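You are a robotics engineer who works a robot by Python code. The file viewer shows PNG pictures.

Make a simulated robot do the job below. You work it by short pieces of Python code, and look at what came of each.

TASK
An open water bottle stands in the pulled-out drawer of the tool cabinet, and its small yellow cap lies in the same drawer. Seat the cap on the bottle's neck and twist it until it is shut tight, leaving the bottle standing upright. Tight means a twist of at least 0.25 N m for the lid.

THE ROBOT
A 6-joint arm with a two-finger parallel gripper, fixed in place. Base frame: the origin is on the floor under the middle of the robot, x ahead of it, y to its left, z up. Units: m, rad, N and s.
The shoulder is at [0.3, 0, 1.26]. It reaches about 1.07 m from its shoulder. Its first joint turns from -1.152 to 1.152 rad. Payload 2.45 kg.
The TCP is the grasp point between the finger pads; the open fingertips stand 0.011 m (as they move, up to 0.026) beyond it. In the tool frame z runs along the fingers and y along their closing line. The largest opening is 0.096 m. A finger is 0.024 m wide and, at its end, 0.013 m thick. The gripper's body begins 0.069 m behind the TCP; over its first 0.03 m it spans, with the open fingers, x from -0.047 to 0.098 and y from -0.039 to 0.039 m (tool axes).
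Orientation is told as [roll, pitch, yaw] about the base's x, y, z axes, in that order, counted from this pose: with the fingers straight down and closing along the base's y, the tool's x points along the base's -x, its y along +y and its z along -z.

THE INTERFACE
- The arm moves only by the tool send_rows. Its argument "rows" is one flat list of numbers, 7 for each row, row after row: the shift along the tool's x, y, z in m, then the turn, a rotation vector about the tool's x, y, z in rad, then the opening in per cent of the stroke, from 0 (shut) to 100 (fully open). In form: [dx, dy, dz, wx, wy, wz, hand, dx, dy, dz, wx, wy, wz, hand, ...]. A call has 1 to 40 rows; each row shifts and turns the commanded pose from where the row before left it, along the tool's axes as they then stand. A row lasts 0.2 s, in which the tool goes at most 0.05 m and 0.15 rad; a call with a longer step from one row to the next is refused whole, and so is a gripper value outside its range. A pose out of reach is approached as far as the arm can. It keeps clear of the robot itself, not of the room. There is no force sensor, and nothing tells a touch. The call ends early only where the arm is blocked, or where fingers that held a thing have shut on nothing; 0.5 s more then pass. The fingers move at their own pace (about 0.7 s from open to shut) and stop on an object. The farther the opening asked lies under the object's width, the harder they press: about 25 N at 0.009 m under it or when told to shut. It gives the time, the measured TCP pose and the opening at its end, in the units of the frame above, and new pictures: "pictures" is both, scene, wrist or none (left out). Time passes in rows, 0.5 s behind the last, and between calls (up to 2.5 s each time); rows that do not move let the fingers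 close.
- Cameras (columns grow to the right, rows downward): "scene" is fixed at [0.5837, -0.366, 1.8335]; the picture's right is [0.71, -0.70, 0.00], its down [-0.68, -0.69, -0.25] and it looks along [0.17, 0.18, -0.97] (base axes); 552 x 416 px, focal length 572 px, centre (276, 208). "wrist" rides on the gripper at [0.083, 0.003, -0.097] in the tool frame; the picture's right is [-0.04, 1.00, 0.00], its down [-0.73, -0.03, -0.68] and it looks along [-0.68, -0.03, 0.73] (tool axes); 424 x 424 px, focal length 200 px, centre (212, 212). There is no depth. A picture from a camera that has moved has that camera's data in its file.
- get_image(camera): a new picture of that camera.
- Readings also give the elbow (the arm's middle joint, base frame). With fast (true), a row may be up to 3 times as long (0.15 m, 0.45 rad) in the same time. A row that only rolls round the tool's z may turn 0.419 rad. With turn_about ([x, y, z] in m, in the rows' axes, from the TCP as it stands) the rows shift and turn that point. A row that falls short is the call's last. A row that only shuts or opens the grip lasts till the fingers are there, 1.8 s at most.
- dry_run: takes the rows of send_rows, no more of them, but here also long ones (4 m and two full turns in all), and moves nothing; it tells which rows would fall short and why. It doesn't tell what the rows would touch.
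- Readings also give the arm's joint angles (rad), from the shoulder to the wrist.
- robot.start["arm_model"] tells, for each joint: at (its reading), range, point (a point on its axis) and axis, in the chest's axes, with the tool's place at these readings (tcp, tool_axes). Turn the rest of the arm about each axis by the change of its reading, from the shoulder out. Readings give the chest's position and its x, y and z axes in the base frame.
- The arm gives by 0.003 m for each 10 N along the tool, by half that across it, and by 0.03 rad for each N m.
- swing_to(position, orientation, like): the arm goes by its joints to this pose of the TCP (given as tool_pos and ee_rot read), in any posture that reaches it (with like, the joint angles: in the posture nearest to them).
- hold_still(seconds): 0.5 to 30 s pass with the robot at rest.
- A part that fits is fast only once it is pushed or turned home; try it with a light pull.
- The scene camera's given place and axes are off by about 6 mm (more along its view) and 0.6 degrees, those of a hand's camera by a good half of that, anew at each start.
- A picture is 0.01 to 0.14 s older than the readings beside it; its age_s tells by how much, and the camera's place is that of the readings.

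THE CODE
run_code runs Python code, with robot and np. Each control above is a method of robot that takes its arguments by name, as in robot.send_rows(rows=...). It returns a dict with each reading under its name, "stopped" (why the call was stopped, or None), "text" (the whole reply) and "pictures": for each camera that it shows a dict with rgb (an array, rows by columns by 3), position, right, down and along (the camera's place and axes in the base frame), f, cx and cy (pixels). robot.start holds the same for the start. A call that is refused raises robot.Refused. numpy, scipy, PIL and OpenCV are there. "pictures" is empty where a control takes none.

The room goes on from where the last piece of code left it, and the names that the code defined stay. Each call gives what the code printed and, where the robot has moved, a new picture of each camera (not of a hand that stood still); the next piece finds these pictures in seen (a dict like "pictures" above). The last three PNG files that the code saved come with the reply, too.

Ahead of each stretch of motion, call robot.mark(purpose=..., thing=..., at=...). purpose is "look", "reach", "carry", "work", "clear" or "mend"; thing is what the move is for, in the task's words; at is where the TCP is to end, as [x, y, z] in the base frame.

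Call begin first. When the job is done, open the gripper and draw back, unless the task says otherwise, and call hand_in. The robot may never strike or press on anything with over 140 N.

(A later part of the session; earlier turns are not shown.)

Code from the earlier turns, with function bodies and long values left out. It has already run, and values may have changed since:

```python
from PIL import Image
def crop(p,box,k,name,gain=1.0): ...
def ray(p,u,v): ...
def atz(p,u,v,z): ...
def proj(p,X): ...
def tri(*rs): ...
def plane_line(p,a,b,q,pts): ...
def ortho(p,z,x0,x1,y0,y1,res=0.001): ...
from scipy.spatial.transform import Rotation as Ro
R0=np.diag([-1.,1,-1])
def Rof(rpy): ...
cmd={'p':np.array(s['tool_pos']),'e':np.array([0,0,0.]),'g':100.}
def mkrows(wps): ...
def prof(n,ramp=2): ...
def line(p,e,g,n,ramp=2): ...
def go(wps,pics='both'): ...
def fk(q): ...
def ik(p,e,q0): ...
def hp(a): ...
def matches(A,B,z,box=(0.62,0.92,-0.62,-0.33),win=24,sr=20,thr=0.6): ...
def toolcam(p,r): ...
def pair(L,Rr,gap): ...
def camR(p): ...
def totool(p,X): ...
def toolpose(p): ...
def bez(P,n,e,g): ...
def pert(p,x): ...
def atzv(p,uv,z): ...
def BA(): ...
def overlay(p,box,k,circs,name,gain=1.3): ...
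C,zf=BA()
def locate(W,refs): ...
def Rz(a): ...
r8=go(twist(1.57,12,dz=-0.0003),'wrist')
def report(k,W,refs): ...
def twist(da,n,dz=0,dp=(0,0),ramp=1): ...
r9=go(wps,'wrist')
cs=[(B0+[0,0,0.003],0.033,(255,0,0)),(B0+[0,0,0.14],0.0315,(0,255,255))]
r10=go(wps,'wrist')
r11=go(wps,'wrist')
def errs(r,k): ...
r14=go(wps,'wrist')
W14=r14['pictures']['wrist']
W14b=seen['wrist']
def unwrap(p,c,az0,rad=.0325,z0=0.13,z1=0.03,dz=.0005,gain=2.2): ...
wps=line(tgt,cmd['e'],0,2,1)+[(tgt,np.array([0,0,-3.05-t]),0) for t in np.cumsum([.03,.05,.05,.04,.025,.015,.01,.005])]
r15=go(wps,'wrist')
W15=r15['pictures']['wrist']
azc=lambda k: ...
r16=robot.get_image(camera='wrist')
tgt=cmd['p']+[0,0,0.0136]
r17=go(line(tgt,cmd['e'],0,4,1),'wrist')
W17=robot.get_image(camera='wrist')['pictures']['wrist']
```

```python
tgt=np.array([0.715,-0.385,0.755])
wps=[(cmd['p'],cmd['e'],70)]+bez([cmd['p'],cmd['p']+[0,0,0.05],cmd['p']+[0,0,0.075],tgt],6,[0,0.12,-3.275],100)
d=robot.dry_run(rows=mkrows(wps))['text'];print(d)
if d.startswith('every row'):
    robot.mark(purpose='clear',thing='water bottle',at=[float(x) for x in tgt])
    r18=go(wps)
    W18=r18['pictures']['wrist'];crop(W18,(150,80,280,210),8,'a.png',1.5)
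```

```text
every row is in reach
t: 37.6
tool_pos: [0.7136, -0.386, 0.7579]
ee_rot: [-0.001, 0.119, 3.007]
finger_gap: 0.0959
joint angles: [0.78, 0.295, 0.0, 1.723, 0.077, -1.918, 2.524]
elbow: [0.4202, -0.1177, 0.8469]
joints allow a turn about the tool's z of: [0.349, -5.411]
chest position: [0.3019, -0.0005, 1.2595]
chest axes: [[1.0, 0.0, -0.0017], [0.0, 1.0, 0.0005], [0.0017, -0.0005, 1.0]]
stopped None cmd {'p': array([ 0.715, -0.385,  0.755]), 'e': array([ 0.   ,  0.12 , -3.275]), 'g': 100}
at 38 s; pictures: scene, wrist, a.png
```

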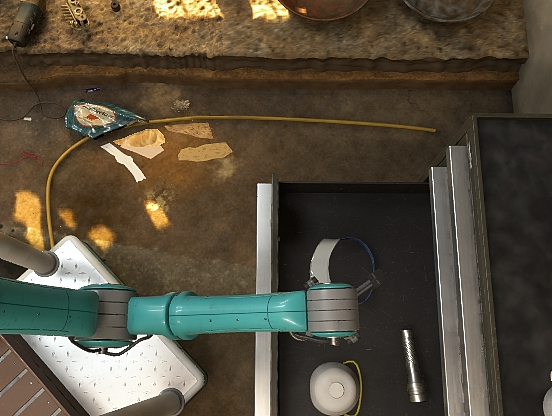

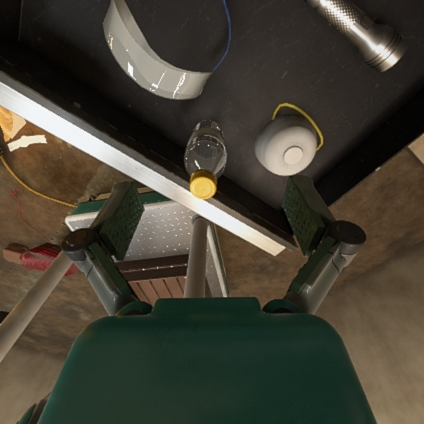

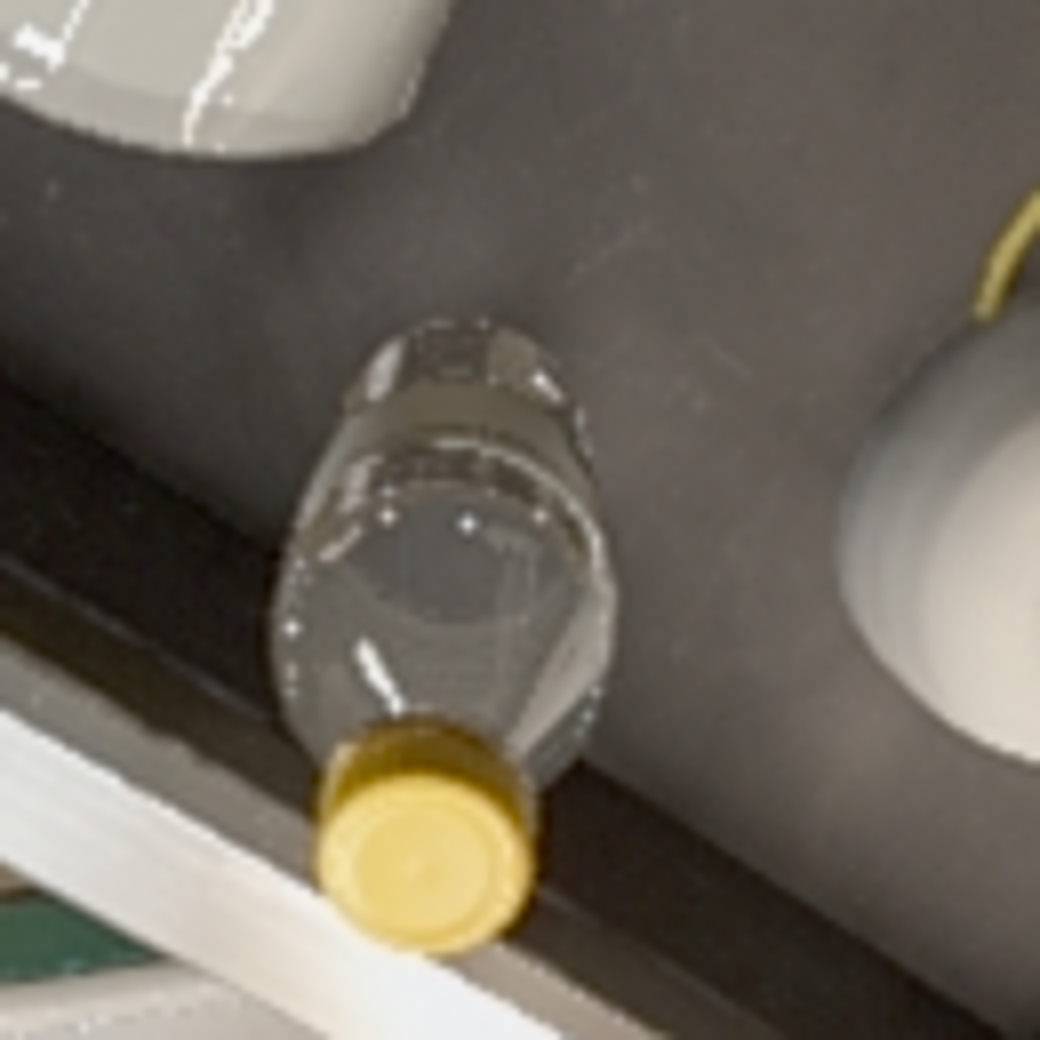

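Request:
hand_in()

```text
Handed in.
```

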